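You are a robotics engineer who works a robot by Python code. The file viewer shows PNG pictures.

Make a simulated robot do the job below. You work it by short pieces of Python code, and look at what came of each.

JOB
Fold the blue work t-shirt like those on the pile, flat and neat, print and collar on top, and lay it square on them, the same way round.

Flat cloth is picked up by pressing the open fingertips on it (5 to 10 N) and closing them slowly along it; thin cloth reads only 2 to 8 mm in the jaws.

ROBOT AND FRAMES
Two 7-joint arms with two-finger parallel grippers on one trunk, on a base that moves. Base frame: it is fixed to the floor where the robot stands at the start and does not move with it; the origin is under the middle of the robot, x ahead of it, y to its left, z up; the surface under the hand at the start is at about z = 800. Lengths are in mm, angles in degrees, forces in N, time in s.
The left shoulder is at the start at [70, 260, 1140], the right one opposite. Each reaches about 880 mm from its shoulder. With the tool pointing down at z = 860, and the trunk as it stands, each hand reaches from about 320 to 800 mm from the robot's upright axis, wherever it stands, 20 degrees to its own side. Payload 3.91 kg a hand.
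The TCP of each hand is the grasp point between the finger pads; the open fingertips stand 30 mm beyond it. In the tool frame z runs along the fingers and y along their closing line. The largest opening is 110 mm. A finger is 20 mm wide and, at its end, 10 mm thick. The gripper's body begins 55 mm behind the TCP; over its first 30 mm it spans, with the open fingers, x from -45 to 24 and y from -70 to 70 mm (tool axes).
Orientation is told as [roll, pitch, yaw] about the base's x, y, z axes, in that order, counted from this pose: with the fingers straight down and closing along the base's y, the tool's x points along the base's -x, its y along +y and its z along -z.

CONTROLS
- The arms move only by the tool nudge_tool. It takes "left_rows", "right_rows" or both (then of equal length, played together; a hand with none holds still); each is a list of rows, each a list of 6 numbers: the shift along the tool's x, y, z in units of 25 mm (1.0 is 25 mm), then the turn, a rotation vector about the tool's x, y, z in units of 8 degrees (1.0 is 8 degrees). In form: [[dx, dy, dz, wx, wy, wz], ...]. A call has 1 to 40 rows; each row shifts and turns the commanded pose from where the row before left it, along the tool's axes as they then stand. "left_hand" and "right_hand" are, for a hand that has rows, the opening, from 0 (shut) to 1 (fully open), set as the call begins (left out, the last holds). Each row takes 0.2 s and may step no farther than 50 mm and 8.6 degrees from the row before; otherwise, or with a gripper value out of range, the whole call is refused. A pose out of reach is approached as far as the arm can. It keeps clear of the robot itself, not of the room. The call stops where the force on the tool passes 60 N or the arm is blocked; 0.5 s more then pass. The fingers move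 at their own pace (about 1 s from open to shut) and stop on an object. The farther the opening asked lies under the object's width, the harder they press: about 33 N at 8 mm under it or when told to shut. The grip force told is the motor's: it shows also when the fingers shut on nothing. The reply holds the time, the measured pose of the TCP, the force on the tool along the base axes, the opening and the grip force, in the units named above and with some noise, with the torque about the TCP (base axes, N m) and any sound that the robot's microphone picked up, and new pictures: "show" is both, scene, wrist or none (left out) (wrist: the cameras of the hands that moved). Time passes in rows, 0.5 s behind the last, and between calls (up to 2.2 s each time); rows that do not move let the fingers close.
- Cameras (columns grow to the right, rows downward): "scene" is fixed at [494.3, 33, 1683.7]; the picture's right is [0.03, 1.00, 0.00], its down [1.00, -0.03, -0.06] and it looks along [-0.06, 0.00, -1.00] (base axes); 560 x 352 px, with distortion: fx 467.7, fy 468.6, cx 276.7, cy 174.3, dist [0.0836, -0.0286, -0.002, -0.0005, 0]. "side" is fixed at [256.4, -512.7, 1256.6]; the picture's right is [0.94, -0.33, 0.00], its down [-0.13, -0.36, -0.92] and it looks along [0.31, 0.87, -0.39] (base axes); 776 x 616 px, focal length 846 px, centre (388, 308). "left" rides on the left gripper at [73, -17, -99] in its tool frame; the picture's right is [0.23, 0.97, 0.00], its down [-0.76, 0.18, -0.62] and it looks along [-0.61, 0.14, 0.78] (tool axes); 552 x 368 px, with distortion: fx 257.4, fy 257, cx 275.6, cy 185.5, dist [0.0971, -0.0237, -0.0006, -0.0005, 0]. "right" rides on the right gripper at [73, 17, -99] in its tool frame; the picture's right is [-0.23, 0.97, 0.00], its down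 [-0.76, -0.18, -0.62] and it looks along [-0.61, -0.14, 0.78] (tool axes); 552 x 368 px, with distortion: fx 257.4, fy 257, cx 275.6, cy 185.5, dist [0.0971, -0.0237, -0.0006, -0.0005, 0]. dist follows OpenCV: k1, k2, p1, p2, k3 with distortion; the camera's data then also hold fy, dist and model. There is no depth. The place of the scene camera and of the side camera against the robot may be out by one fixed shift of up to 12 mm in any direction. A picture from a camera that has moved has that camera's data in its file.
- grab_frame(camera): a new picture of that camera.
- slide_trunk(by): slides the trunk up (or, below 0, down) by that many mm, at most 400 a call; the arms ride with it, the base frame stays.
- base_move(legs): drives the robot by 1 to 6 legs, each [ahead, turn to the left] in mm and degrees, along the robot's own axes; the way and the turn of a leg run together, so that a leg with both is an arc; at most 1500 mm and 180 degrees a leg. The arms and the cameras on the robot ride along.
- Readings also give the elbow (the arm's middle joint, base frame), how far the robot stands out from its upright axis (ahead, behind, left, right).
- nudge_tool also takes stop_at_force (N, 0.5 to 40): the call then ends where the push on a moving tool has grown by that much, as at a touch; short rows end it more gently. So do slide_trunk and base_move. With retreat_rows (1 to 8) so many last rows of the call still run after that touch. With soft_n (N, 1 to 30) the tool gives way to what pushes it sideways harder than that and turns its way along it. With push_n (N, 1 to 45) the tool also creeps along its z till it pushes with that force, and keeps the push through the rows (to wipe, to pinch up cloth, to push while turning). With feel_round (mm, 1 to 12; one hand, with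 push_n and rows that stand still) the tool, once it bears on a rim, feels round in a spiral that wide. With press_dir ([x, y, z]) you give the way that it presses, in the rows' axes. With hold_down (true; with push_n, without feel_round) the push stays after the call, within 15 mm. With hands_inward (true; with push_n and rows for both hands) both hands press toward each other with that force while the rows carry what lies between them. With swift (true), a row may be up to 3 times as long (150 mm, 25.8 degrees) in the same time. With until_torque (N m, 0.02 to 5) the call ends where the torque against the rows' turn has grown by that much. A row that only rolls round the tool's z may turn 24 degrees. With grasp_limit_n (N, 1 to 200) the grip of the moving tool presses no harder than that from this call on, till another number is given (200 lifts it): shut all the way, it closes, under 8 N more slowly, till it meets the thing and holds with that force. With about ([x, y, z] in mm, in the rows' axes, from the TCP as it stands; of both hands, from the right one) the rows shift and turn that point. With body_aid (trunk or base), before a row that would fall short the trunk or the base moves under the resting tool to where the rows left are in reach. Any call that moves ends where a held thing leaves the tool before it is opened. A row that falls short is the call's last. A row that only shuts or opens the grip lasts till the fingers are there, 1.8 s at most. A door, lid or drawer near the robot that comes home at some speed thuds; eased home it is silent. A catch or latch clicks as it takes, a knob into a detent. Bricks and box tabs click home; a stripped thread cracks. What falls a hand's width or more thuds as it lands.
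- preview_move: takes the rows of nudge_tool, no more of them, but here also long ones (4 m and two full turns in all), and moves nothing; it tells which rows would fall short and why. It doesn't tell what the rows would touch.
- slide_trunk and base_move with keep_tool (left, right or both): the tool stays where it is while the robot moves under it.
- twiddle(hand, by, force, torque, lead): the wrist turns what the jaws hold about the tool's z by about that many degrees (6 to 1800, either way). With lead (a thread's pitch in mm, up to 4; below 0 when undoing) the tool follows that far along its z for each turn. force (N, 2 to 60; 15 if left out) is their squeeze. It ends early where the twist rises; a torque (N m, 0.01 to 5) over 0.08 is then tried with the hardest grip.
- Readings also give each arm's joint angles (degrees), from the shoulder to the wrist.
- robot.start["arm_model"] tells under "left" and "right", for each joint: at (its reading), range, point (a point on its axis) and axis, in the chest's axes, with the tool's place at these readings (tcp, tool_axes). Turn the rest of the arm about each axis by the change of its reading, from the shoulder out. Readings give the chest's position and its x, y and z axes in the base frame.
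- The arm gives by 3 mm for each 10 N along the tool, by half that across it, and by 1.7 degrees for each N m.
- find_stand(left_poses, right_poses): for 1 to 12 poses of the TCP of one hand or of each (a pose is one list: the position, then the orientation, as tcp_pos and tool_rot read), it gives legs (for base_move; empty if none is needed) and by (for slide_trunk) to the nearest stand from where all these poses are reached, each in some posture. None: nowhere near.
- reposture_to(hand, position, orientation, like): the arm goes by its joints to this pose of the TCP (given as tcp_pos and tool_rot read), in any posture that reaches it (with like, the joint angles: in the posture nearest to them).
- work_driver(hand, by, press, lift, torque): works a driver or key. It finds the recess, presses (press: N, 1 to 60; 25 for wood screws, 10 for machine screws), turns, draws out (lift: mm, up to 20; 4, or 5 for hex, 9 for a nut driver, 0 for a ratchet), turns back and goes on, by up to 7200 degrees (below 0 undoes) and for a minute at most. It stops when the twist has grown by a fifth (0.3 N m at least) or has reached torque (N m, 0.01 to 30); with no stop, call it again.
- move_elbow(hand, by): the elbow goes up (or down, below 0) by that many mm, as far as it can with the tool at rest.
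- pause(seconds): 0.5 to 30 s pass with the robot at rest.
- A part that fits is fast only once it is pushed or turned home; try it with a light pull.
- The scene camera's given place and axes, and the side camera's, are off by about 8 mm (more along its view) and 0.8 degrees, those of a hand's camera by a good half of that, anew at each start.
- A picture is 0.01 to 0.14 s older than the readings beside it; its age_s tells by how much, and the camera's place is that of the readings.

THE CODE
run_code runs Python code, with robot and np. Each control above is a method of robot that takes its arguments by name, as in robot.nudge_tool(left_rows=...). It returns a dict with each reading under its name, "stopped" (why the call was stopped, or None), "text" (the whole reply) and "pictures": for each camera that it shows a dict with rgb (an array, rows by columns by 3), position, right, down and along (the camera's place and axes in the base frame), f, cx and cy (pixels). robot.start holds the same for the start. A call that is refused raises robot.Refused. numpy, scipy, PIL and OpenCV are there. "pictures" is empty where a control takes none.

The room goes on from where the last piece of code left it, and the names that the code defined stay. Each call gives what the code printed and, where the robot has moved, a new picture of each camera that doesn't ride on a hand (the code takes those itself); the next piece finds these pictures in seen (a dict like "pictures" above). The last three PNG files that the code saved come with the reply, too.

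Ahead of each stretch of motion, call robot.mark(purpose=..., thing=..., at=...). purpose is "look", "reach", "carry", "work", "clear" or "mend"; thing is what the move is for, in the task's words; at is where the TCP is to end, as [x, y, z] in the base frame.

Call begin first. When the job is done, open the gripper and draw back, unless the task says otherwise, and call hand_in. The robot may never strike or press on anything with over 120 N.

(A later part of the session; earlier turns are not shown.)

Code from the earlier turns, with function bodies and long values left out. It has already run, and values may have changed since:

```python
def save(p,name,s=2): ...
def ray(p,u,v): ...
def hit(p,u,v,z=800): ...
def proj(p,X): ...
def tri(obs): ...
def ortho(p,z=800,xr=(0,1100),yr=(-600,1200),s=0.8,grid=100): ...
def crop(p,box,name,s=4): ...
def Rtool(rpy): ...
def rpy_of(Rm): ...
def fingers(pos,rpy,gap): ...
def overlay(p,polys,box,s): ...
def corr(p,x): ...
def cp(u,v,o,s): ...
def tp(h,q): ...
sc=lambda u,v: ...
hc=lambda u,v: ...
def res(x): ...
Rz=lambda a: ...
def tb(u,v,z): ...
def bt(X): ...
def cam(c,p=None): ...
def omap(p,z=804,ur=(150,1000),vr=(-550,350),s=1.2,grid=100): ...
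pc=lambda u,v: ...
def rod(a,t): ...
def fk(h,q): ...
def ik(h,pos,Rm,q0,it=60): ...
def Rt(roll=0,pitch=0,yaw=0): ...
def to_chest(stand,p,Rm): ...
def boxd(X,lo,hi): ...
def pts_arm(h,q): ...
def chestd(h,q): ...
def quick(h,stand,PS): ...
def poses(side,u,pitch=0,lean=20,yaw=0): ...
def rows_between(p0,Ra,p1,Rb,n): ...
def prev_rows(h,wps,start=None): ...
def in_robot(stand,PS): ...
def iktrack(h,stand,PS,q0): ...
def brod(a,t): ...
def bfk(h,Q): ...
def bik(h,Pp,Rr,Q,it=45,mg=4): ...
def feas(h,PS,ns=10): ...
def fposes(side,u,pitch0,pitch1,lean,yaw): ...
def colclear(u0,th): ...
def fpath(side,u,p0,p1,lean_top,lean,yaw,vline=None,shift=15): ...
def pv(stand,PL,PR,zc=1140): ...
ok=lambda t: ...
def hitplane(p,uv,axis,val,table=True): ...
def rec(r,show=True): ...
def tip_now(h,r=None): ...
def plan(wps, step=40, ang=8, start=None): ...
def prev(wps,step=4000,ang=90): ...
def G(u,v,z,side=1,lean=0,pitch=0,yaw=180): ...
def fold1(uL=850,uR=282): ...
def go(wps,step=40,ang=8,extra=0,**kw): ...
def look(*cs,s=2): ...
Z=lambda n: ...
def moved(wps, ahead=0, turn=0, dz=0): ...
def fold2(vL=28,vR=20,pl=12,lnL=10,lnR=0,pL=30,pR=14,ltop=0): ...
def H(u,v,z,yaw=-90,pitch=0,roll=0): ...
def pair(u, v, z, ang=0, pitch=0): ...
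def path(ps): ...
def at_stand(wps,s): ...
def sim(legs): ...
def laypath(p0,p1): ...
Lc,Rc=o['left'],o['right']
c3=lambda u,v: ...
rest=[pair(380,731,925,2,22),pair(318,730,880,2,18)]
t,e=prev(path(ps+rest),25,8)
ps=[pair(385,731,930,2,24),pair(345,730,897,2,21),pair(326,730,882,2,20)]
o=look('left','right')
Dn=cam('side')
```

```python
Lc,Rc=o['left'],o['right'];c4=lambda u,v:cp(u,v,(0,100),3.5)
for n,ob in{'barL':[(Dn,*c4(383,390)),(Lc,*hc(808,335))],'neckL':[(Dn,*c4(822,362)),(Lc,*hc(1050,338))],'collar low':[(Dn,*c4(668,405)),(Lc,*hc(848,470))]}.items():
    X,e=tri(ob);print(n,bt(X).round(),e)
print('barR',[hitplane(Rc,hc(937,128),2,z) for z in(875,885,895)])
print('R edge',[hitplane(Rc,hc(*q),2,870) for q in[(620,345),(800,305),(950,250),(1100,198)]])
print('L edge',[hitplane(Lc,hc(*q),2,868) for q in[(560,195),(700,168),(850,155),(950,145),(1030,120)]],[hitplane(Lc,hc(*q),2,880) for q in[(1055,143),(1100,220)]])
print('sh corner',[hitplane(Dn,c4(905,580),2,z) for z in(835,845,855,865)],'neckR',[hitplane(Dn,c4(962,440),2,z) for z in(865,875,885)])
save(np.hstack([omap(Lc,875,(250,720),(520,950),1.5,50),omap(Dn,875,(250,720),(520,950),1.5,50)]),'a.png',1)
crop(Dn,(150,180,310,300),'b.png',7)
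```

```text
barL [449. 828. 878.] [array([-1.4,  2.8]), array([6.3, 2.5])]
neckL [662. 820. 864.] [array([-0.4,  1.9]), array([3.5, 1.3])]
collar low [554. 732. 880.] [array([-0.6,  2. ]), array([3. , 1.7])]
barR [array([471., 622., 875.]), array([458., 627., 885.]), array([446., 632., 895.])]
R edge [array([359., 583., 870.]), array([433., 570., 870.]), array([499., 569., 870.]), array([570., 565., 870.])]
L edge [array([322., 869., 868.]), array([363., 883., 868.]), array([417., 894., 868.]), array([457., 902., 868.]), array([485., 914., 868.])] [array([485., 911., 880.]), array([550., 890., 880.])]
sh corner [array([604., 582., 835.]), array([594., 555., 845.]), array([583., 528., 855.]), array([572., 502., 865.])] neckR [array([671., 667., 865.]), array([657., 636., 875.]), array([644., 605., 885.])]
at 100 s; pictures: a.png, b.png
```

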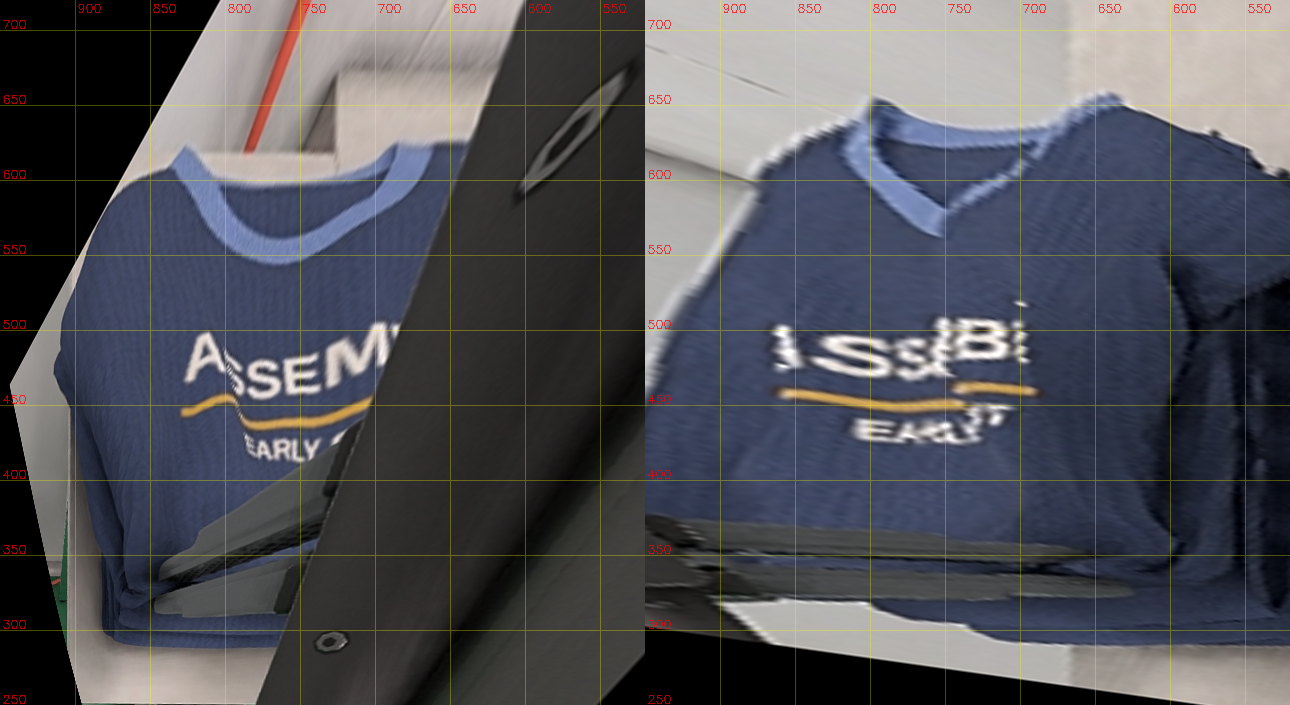

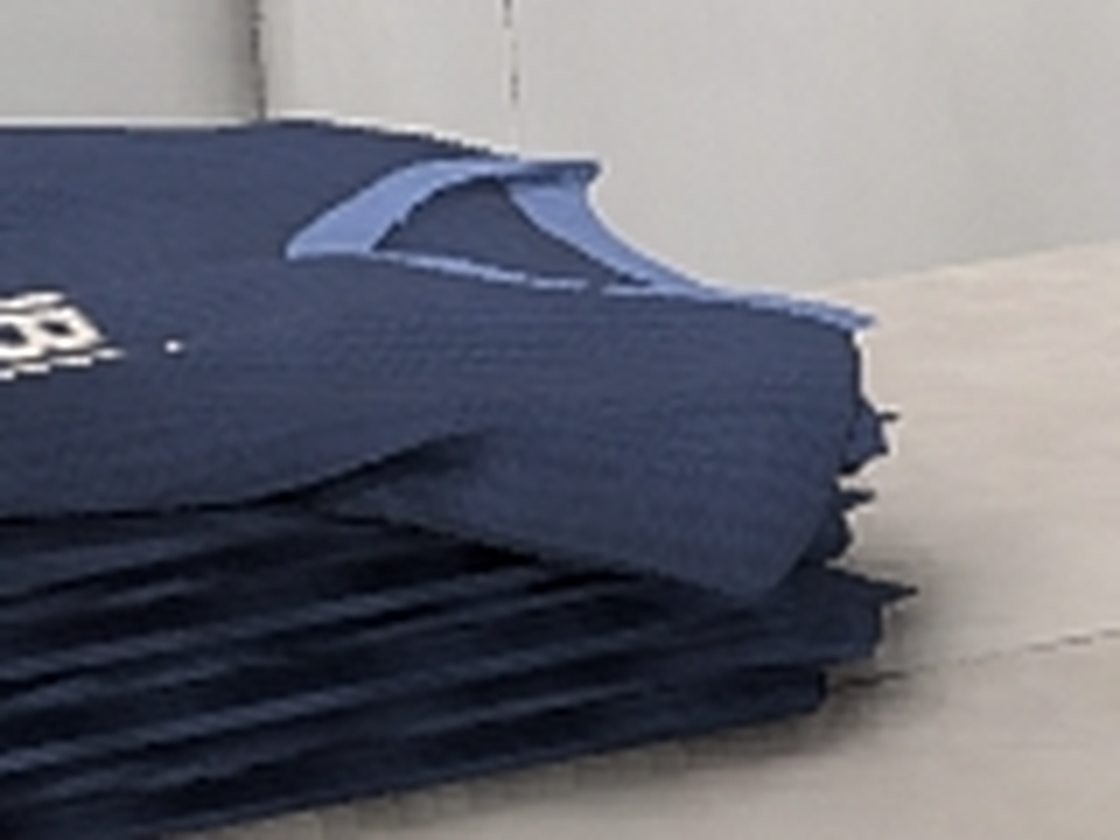

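```python
robot.mark(purpose='carry',thing='blue work t-shirt, lay it on the pile',at=[float(x) for x in tb(311,842,903)])
r=go(path([pair(324,731,875,2,19)]),step=5)
robot.mark(purpose='clear',thing='blue work t-shirt',at=[float(x) for x in tb(420,842,1160)])
rows,e=plan(path([pair(319,731,895,2,16),pair(325,731,945,2,10)]),[10,25])
for k in rows:rows[k]=Z(3)+rows[k]
t=robot.preview_move(**rows)['text'];print(t)
if t.startswith('every'):
    r=rec(robot.nudge_tool(**rows,left_hand=28/110,right_hand=28/110))
    o=look('left','right');Dn=cam('side');crop(Dn,(0,100,360,350),'a.png',3.5)
```

```text
t 100.7 stopped None
  left tip [319.2 842.6 875.2] z [ 0.33  0.01 -0.94] y [0.94 0.03 0.33] F [ 0.6 -0.3  2.5] gap 6.5 24.9 q [80, 30, -124, 90, -32, -14, 13]
  right tip [327.4 619.7 875.6] z [ 0.32  0.01 -0.95] y [0.95 0.03 0.32] F [0.3 0.  1.7] gap 6.7 18.3 q [74, -23, -125, 78, -76, -19, -29]
  base [ 69. 309.] 45.0 chest z 1385.8
every row is in reach
t 107.9 stopped None
  left tip [321.3 843.7 943.6] z [ 0.17  0.01 -0.99] y [0.99 0.03 0.17] F [ 1.   0.1 -0.1] gap 28.3 0.0 q [89, 26, -122, 92, -48, -6, 21]
  right tip [328.8 621.  944.5] z [ 0.17  0.01 -0.99] y [0.98 0.04 0.17] F [-0.5 -0.5  1.3] gap 28.3 0.0 q [85, -16, -117, 92, -73, -11, -28]
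  base [ 69. 309.] 45.0 chest z 1386.2
at 108 s; pictures: scene, side, left.png, right.png, a.png
```

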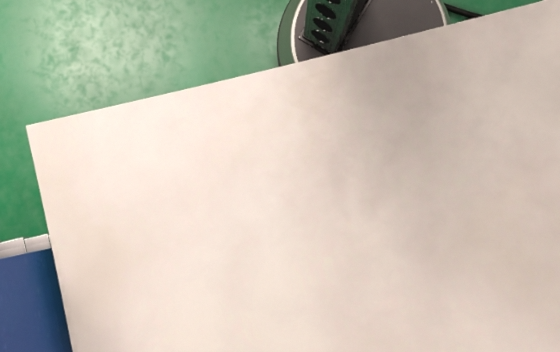

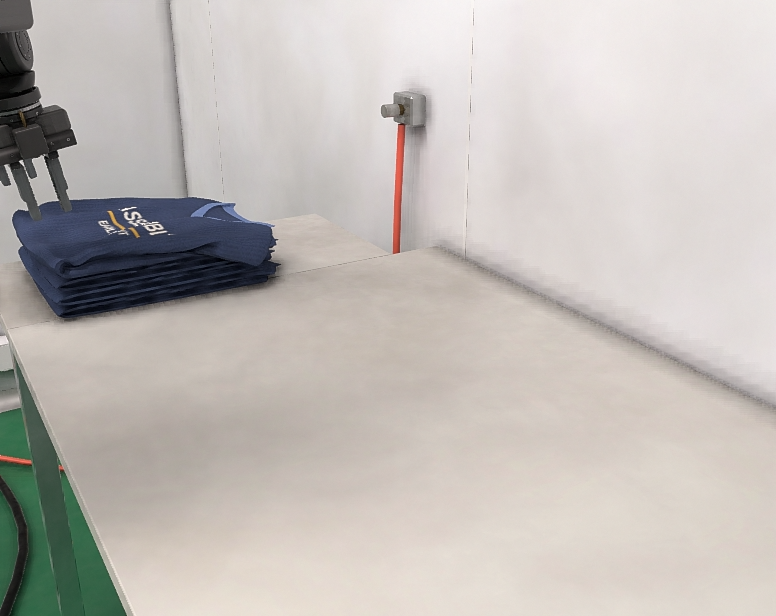

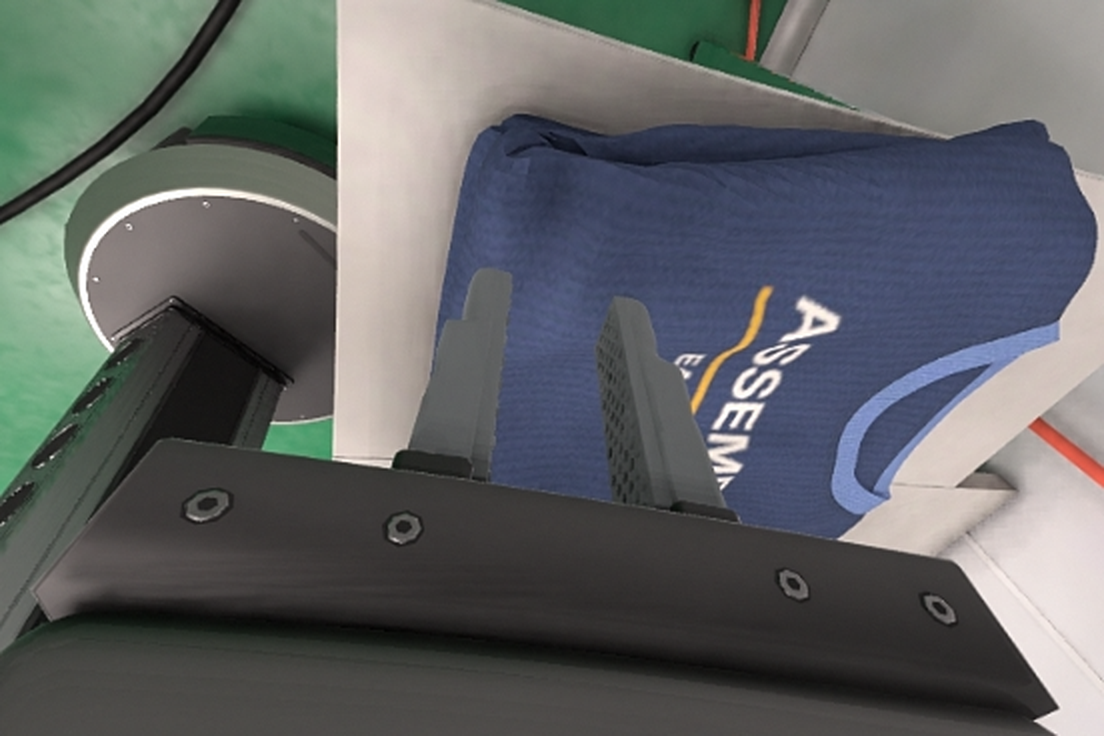

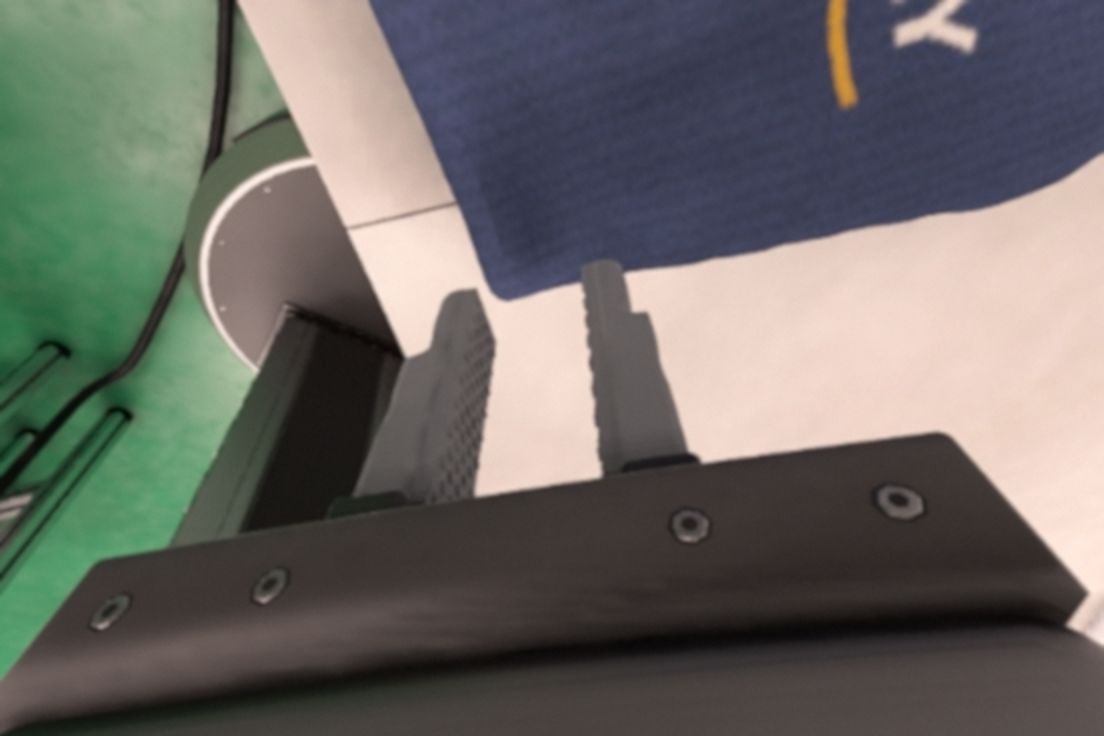

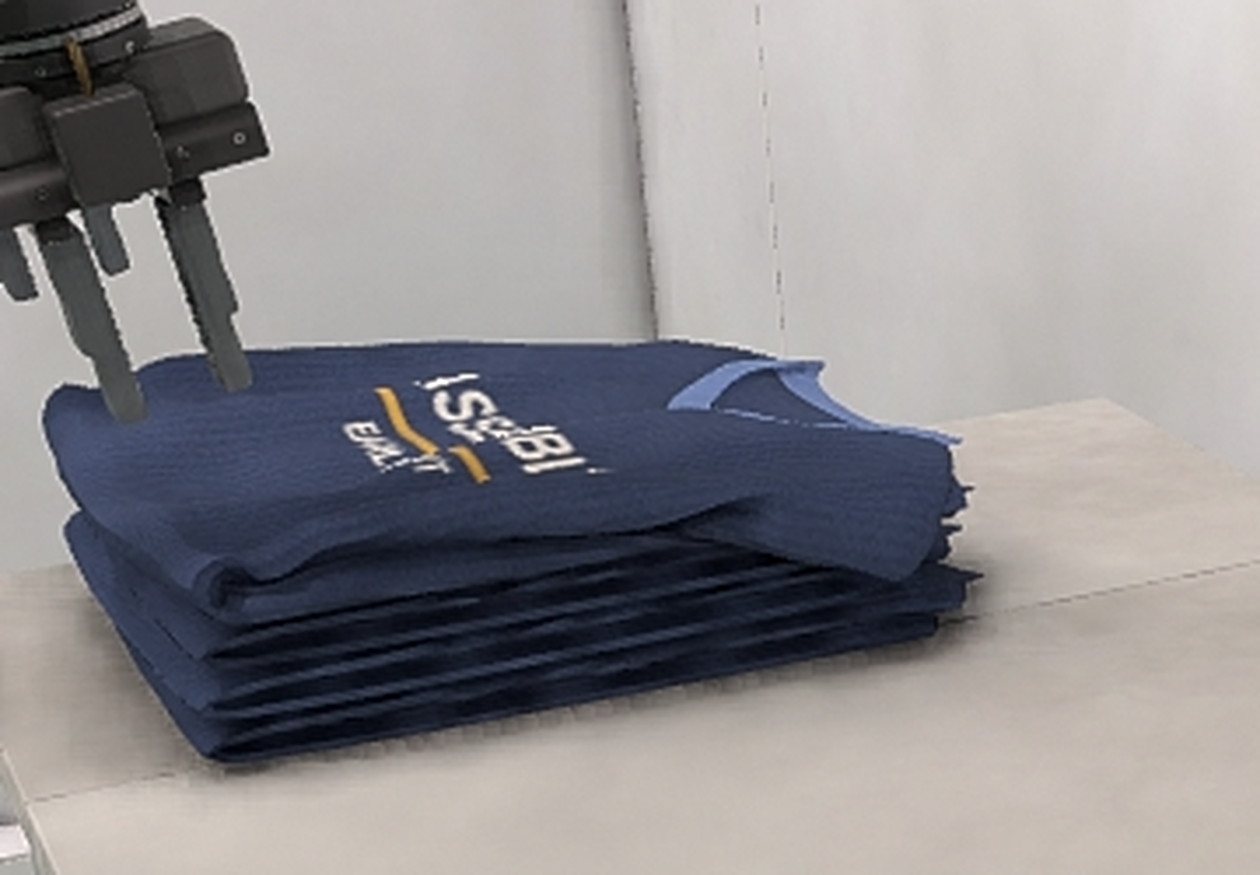

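```python
Lp,Rp=o['left'],o['right']
robot.mark(purpose='clear',thing='blue work t-shirt',at=[float(x) for x in tb(440,850,1190)])
r=go(dict(left=[H(450,850,1160,-90,8)],right=[H(470,615,1160,-90,5)]),step=36,left_hand=1,right_hand=1)
o=look('left','right');Dn=cam('side')
save(np.hstack([omap(o['left'],870,(250,720),(520,950),1.6,50),omap(o['right'],870,(250,720),(520,950),1.6,50)]),'a.png',1)
```

```text
t 110.8 stopped None
  left tip [ 450.2  848.7 1159.4] z [ 0.14 -0.   -0.99] y [0.99 0.01 0.14] F [ 0.  -0.8  0.9] gap 109.9 0.1 q [109, 9, -118, 70, -64, 24, 19]
  right tip [ 467.8  613.1 1162.6] z [ 0.09 -0.   -1.  ] y [ 1.   -0.    0.09] F [-0.4  0.4  0.2] gap 109.8 0.0 q [115, 5, -113, 103, -69, 17, -39]
  base [ 69. 309.] 45.0 chest z 1386.5
at 111 s; pictures: scene, side, left.png, right.png, a.png
```

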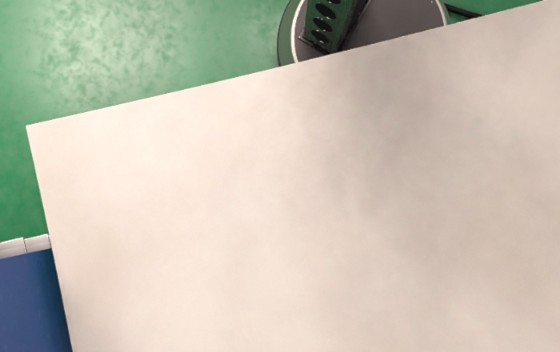

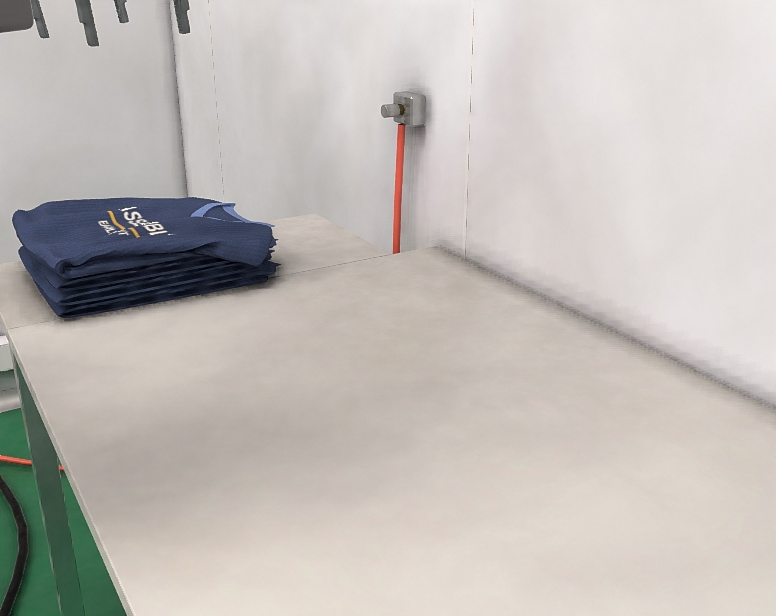

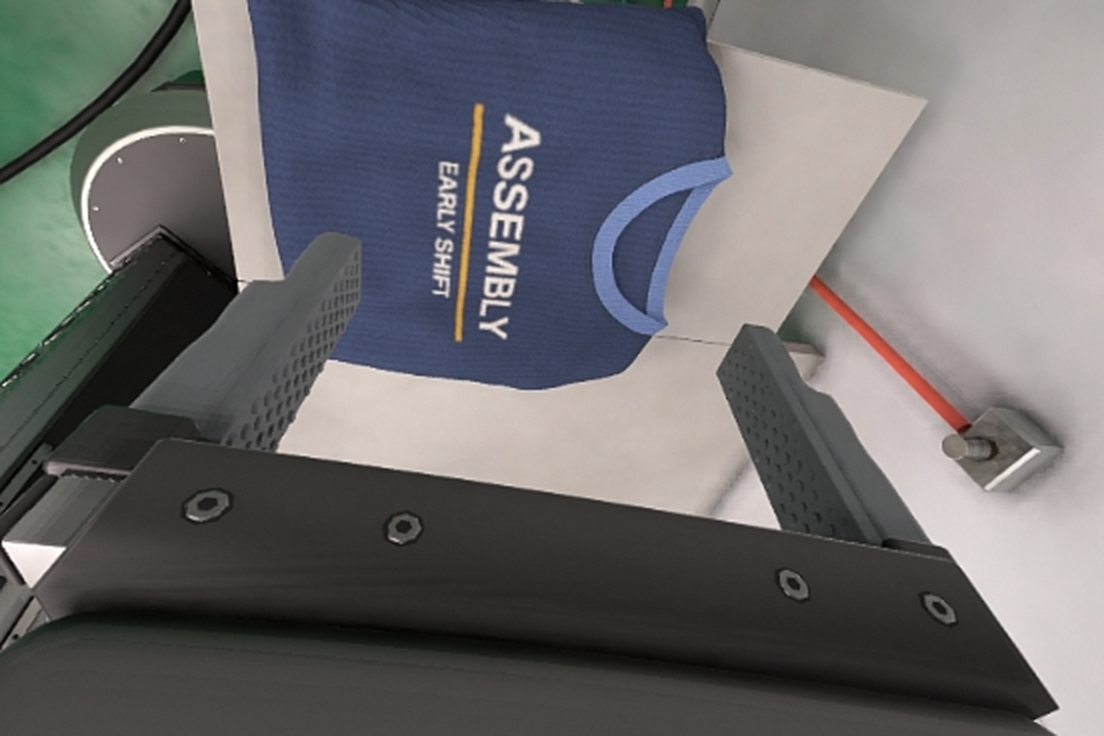

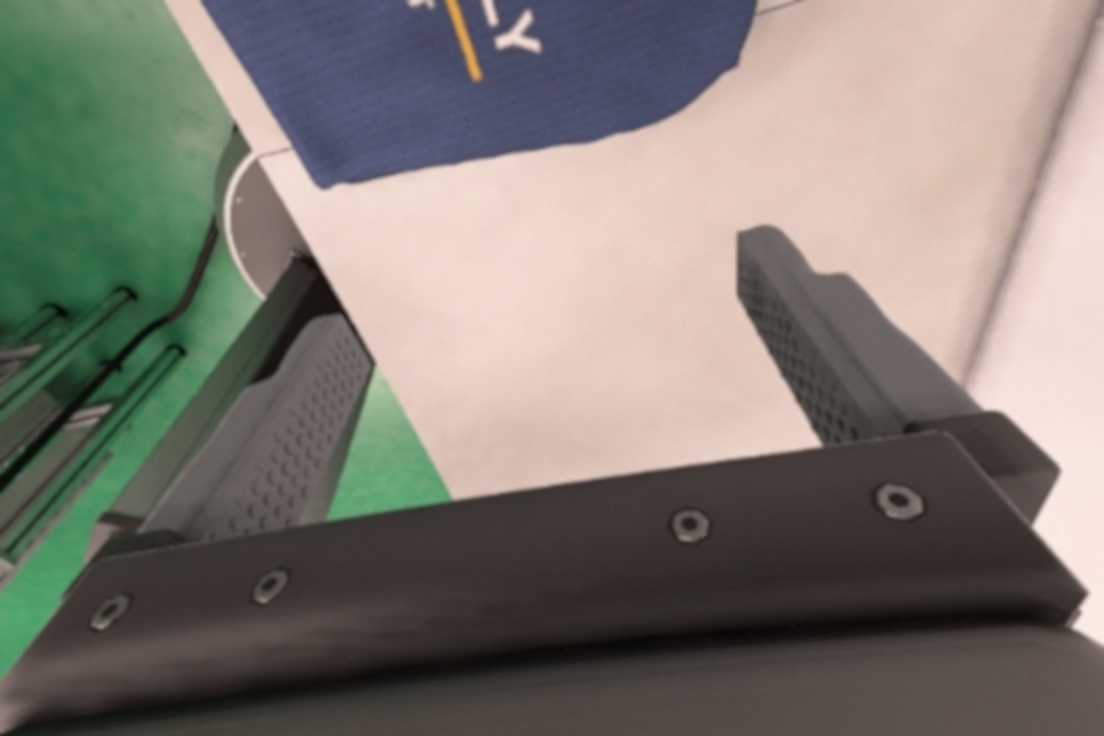

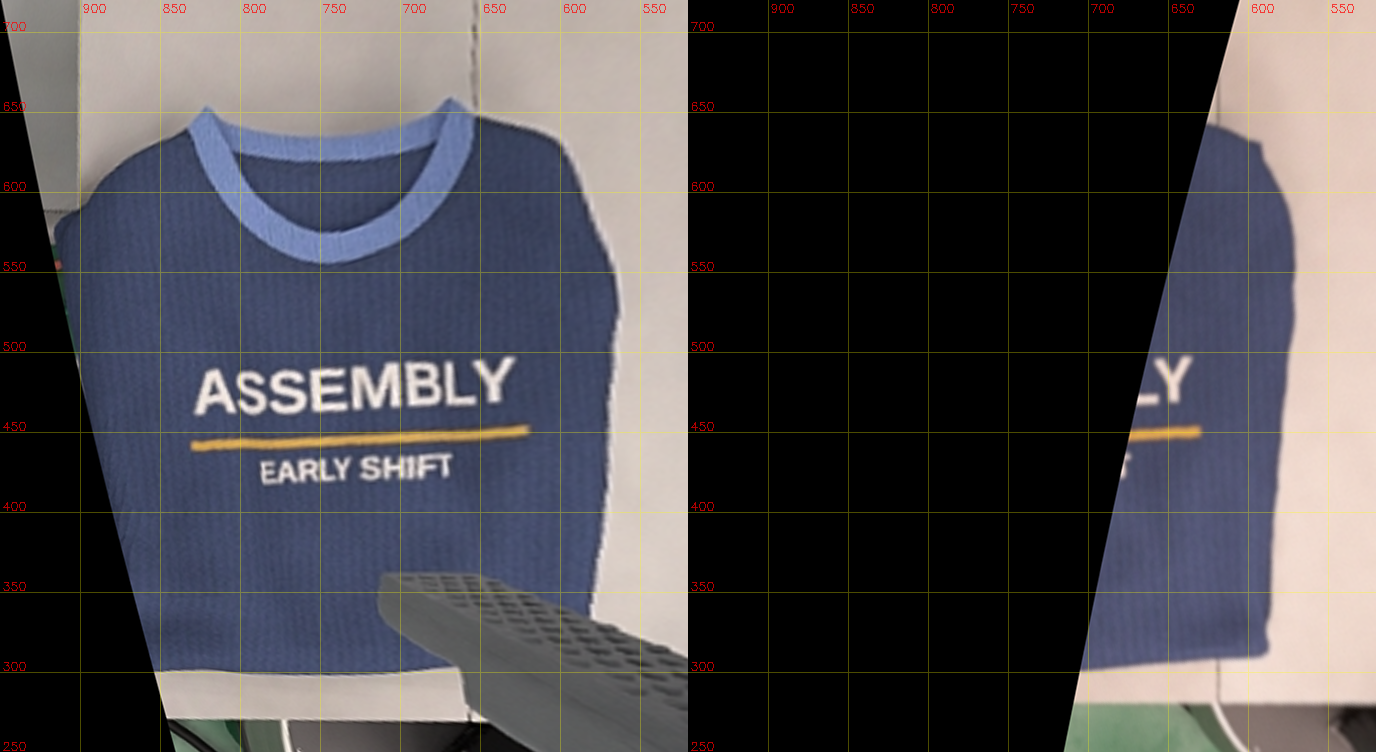

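```python
Lq,Rq=o['left'],o['right']
for n,ob in{'barL':[(Lp,*hc(767,287)),(Lq,*hc(479,104))],'barR':[(Rp,*hc(850,107)),(Lq,*hc(458,341)),(Rq,*hc(477,80))],'neckL':[(Lp,*hc(1059,338)),(Lq,*hc(732,174))],'neckR':[(Lp,*hc(891,497)),(Lq,*hc(667,325))],
 'hem corner L':[(Lp,*hc(1043,123)),(Lq,*hc(700,10))],'nearR':[(Rp,*hc(503,299)),(Rq,*hc(325,189))],'shR':[(Rq,*hc(739,65)),(Lq,*hc(625,371))]}.items():
    X,e=tri(ob);print(n,bt(X).round(),e)
def bright(a,g=0.6): return (255*(a/255.)**g).astype(np.uint8)
crop(bright(Lp['rgb']),(220,40,552,200),'a.png',4)
crop(bright(Dn['rgb']),(0,180,300,330),'b.png',4.5)
crop(bright(Lq['rgb']),(110,0,400,210),'c.png',4)
```

```text
barL [441. 832. 877.] [array([ 0.2, -0.3]), array([-0.1,  0.2])]
barR [451. 632. 889.] [array([-1.4, -1.7]), array([0.5, 0.7]), array([-0.3,  0.3])]
neckL [659. 819. 861.] [array([-0.2,  0.2]), array([ 0.1, -0.1])]
neckR [664. 663. 861.] [array([-0.4,  0.4]), array([ 0.2, -0.3])]
hem corner L [605. 914. 803.] [array([-0.,  0.]), array([-0.,  0.])]
nearR [318. 589. 880.] [array([ 0.3, -0.7]), array([-0.2,  0.5])]
shR [641. 589. 853.] [array([ 2.1, -1.2]), array([-1.3, -0. ])]
at 111 s; pictures: a.png, b.png, c.png
```

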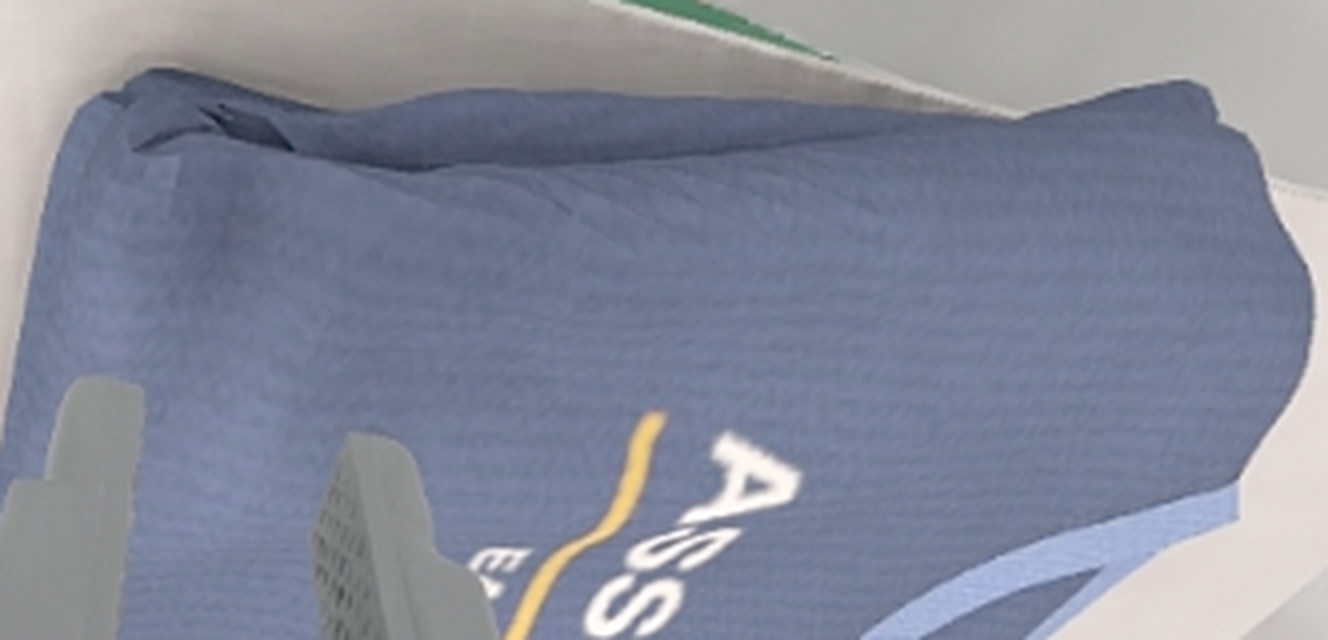

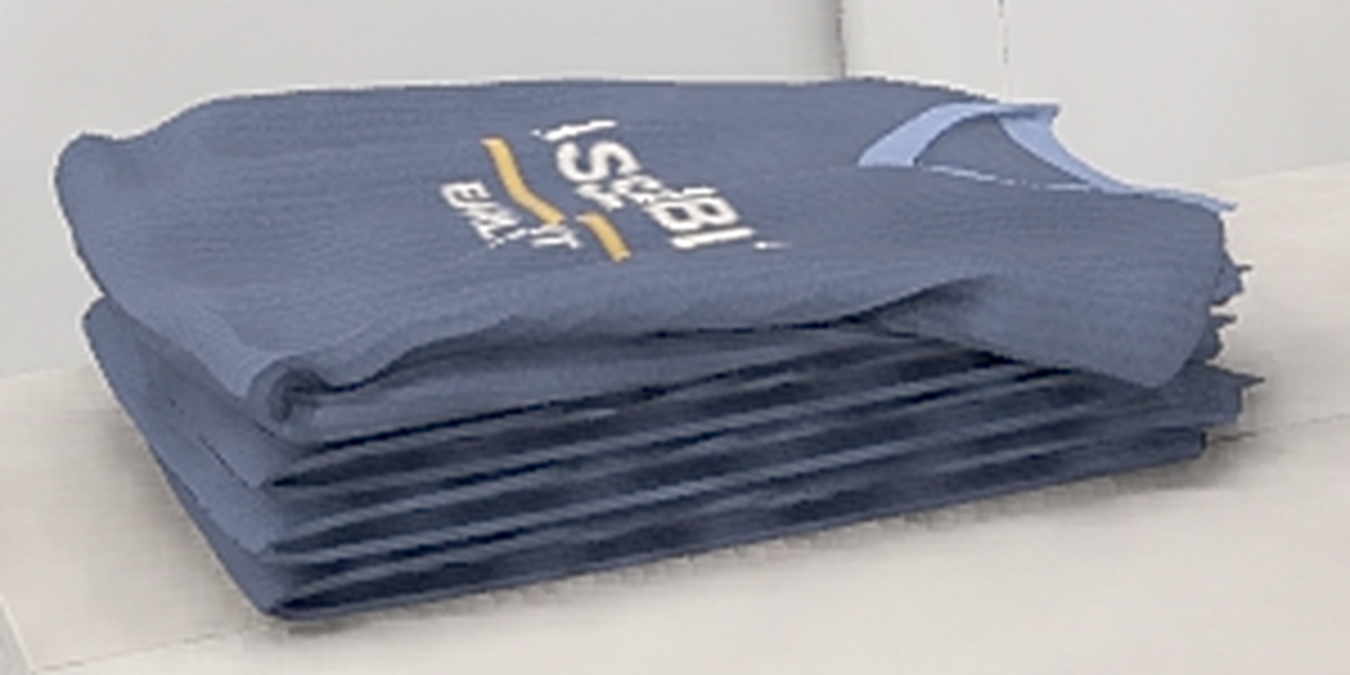

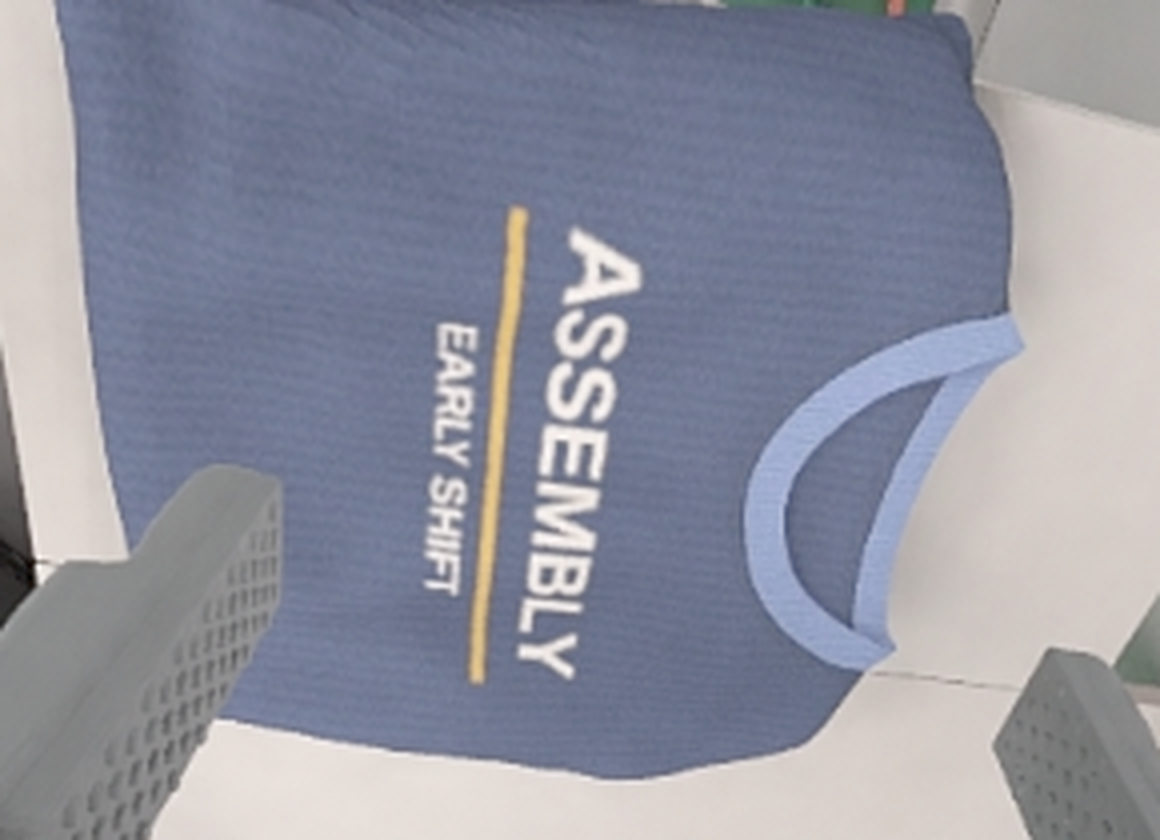

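```python
print('near edge',[hitplane(Lp,hc(*q),2,868) for q in[(478,140),(455,230),(440,300)]],[hitplane(Rp,hc(*q),2,868) for q in[(375,10),(440,165),(495,290)]])
SEP=223.5
for zc in(1386,1300,1260):
    w=path([pair(400,732,1020,2,5),pair(324,732,900,2,0),pair(324,732,862,2,0),pair(380,725,1000,4,0),pair(420,700,1225,15,0)])
    w=at_stand(w,(69,309,45,zc))
    w2=at_stand(path([pair(560,200,1225,0,15),pair(710,200,1130,0,35),pair(520,200,980,0,20),pair(345,200,825,0,10)]),(-30,210,0,zc))
    t,e=prev({h:w[h]+w2[h] for h in w},80,15);print(zc,e,[l[:150] for l in t.split('\n')])
```

```text
near edge [array([301., 865., 868.]), array([298., 830., 868.]), array([296., 797., 868.])] [array([305., 688., 868.]), array([309., 642., 868.]), array([315., 588., 868.])]
1386 [2, 4, 5, 7, 10, 13, 16, 19, 22] ['every row is in reach']
1300 [2, 4, 5, 7, 10, 13, 16, 19, 22] ['every row is in reach']
1260 [1, 3, 4, 6, 9, 12, 15, 18, 21] ['every row is in reach']
at 111 s; pictures: scene, side
```

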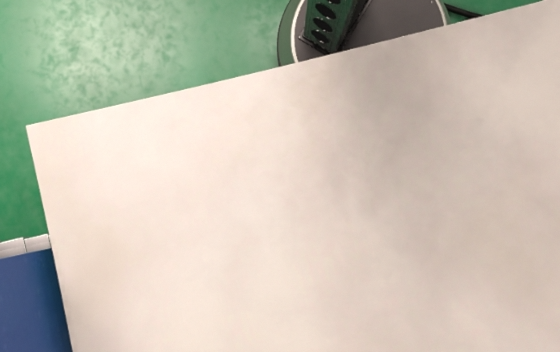

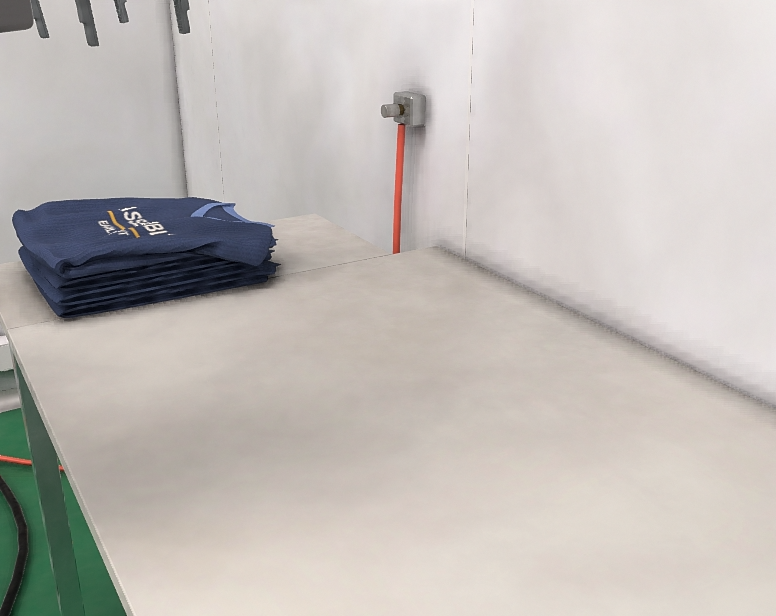

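```python
robot.mark(purpose='mend',thing='blue work t-shirt, take it back off the pile to refold the spread shoulders',at=[float(x) for x in tb(318,838,893)])
r=go(dict(left=[H(335,840,960),H(318,838,915),H(318,838,876)],right=[H(345,624,960),H(330,625,915),H(330,625,876)]),step=[40,25,14],left_hand=60/110,right_hand=60/110)
r=go(dict(left=[H(318,838,868)],right=[H(330,625,868)]),step=9,extra=4,push_n=4)
o=look('left','right');Dn=cam('side');crop(Dn,(0,100,360,350),'a.png',3.5)
```

```text
t 114.0 stopped None
  left tip [317.7 839.9 875.6] z [-0.  0. -1.] y [ 1. -0. -0.] F [-0.5  0.1  0.2] gap 60.5 0.0 q [83, 16, -127, 76, -51, 2, 18]
  right tip [332.8 625.7 872.6] z [ 0.01 -0.   -1.  ] y [ 1.   -0.    0.01] F [-0.6 -0.5  0.4] gap 60.1 0.2 q [77, -11, -121, 82, -61, -9, -40]
  base [ 69. 309.] 45.0 chest z 1386.3
t 115.2 stopped None
  left tip [317.5 838.9 867. ] z [ 0.01  0.   -1.  ] y [1.   0.   0.01] F [-0.5  0.7  4.4] gap 60.4 0.1 q [82, 16, -127, 75, -50, 2, 17]
  right tip [329.7 624.6 867.4] z [ 0. -0. -1.] y [ 1. -0.  0.] F [1.9 0.3 3.7] gap 60.7 1.2 q [76, -11, -121, 82, -60, -10, -41]
  base [ 69. 309.] 45.0 chest z 1386.3
at 115 s; pictures: scene, side, left.png, right.png, a.png
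```

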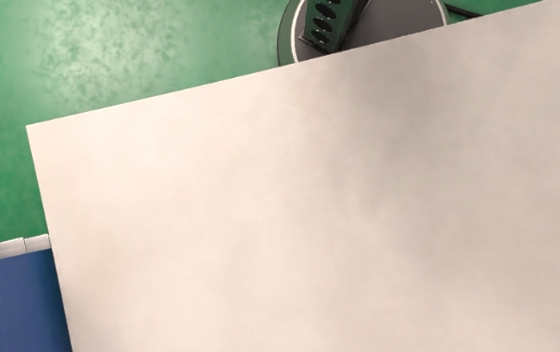

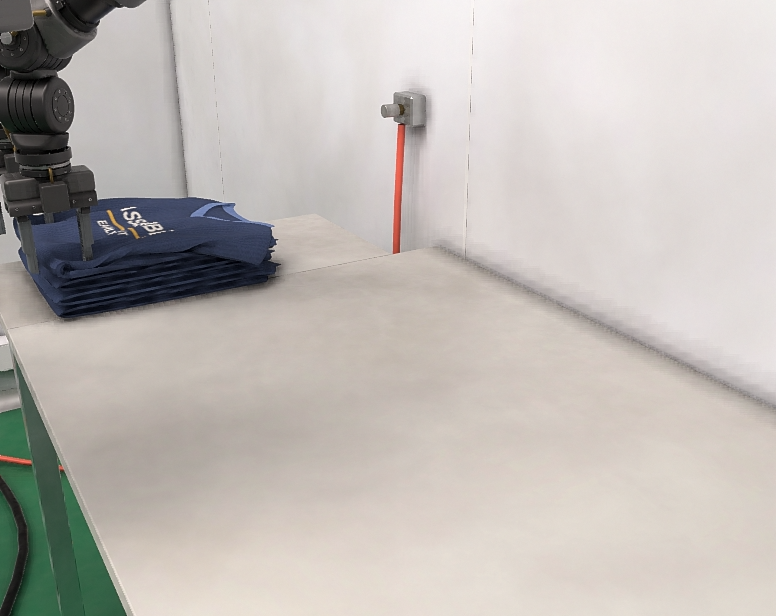

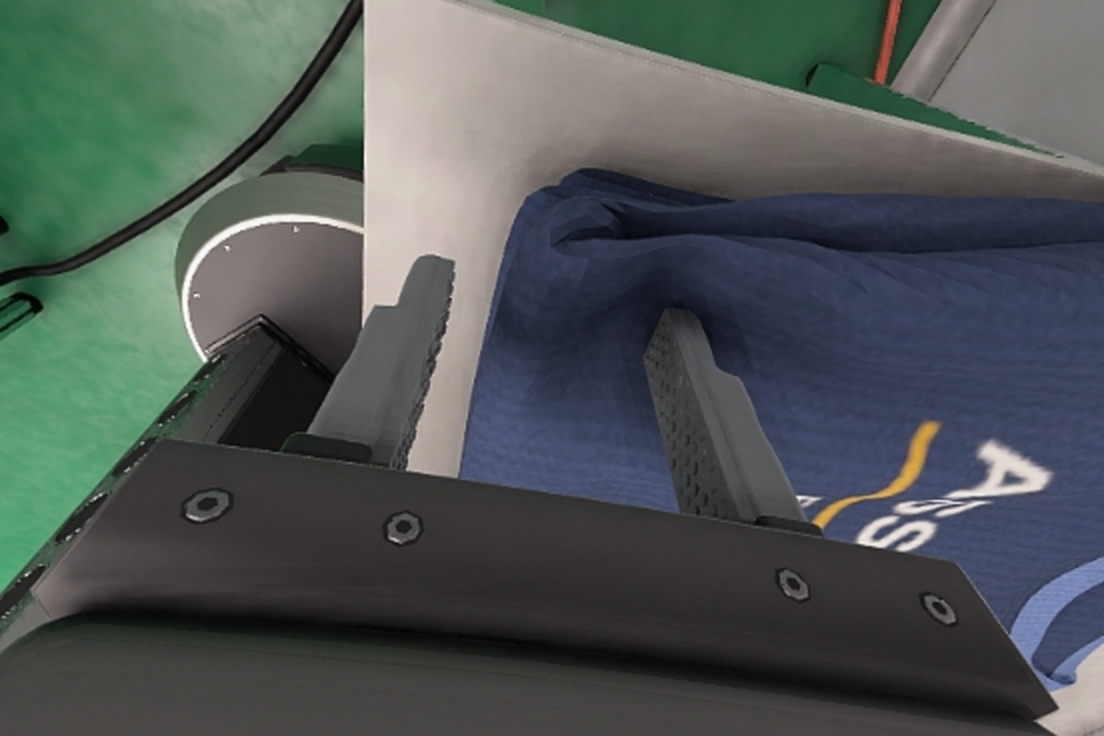

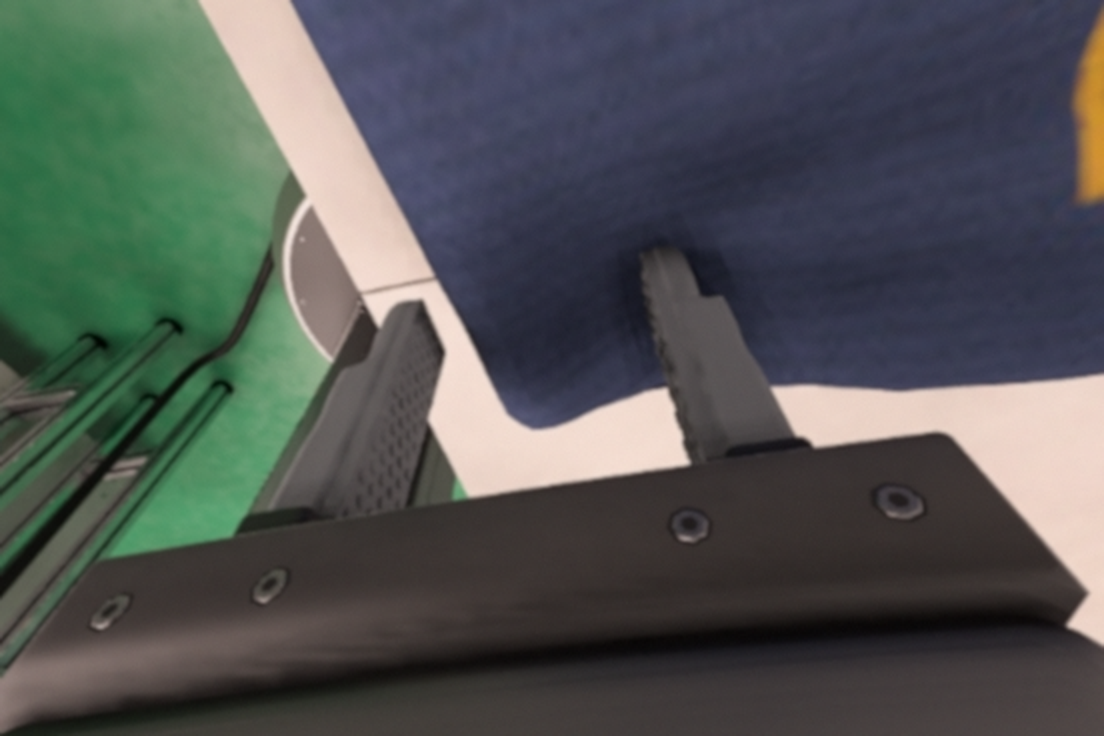

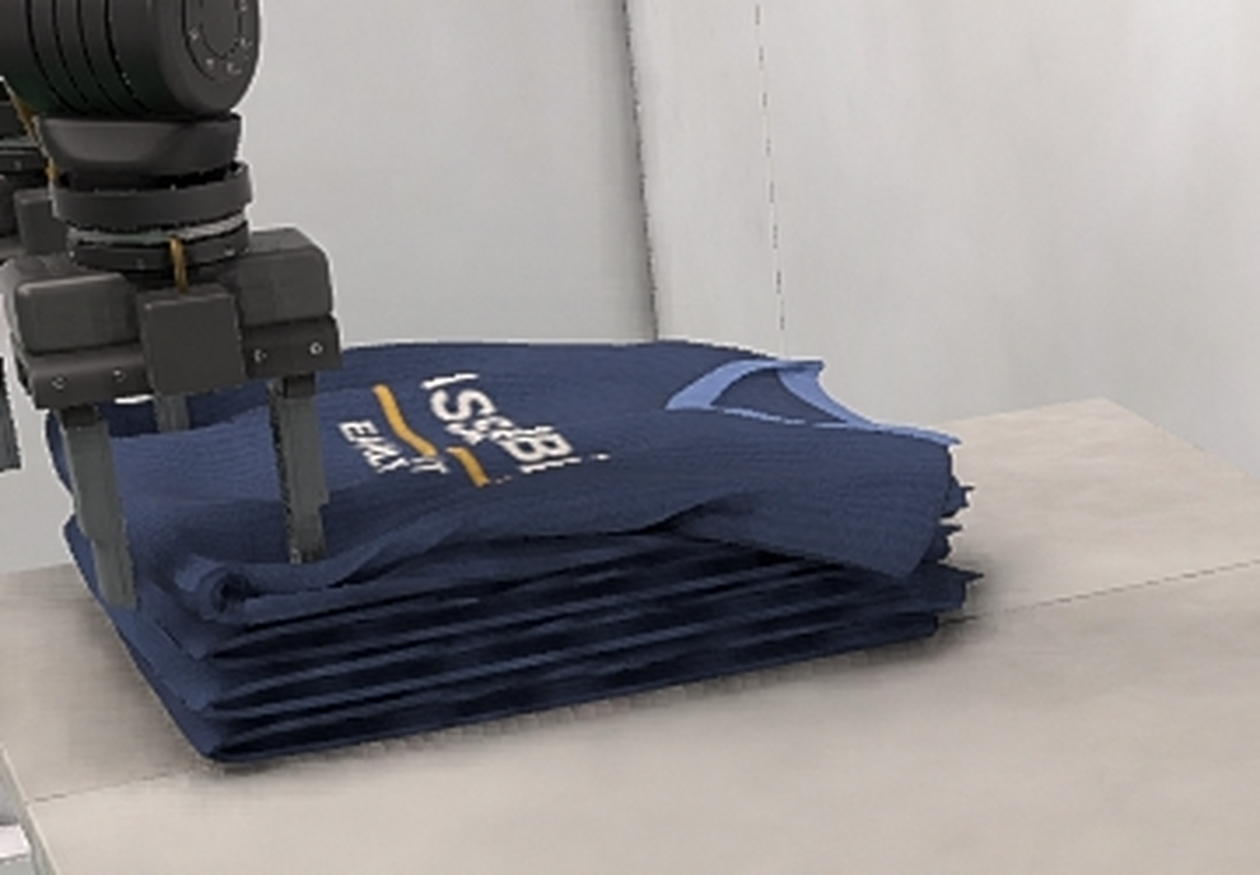

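```python
r=rec(robot.nudge_tool(left_rows=Z(7),right_rows=Z(7),left_hand=0,right_hand=0,push_n=6,grasp_limit_n=30))
SEP=214.5
if min(r['left_finger_gap'],r['right_finger_gap'])>2.5:
    r=go(path([pair(330,732,890,3,0),pair(365,728,980,4,0)]),step=[12,22],grasp_limit_n=200)
o=look('left','right');Dn=cam('side');crop(Dn,(0,50,360,350),'a.png',3.5)
```

```text
t 121.6 stopped None
  left tip [318.3 836.8 868.4] z [ 0.  0. -1.] y [ 1.   -0.01  0.  ] F [ 0.9 -1.5  6.1] gap 6.9 21.1 q [82, 15, -127, 74, -50, 2, 17]
  right tip [327.6 624.1 865.4] z [-0.  0. -1.] y [ 1.  0. -0.] F [-0.8 -1.   6.7] gap 7.4 12.0 q [76, -11, -121, 81, -60, -10, -41]
  base [ 69. 309.] 45.0 chest z 1385.9
t 123.8 stopped None
  left tip [356.4 837.9 977.1] z [ 0.  0. -1.] y [1.   0.08 0.  ] F [ 0.2  0.8 -0.5] gap 6.6 20.9 q [92, 15, -120, 79, -61, 7, 25]
  right tip [373.9 622.8 978.1] z [-0. -0. -1.] y [ 1.    0.07 -0.  ] F [ 0.1 -0.9 -0.3] gap 6.9 10.3 q [89, -4, -113, 95, -67, -2, -40]
  base [ 69. 309.] 45.0 chest z 1386.4
at 124 s; pictures: scene, side, left.png, right.png, a.png
```

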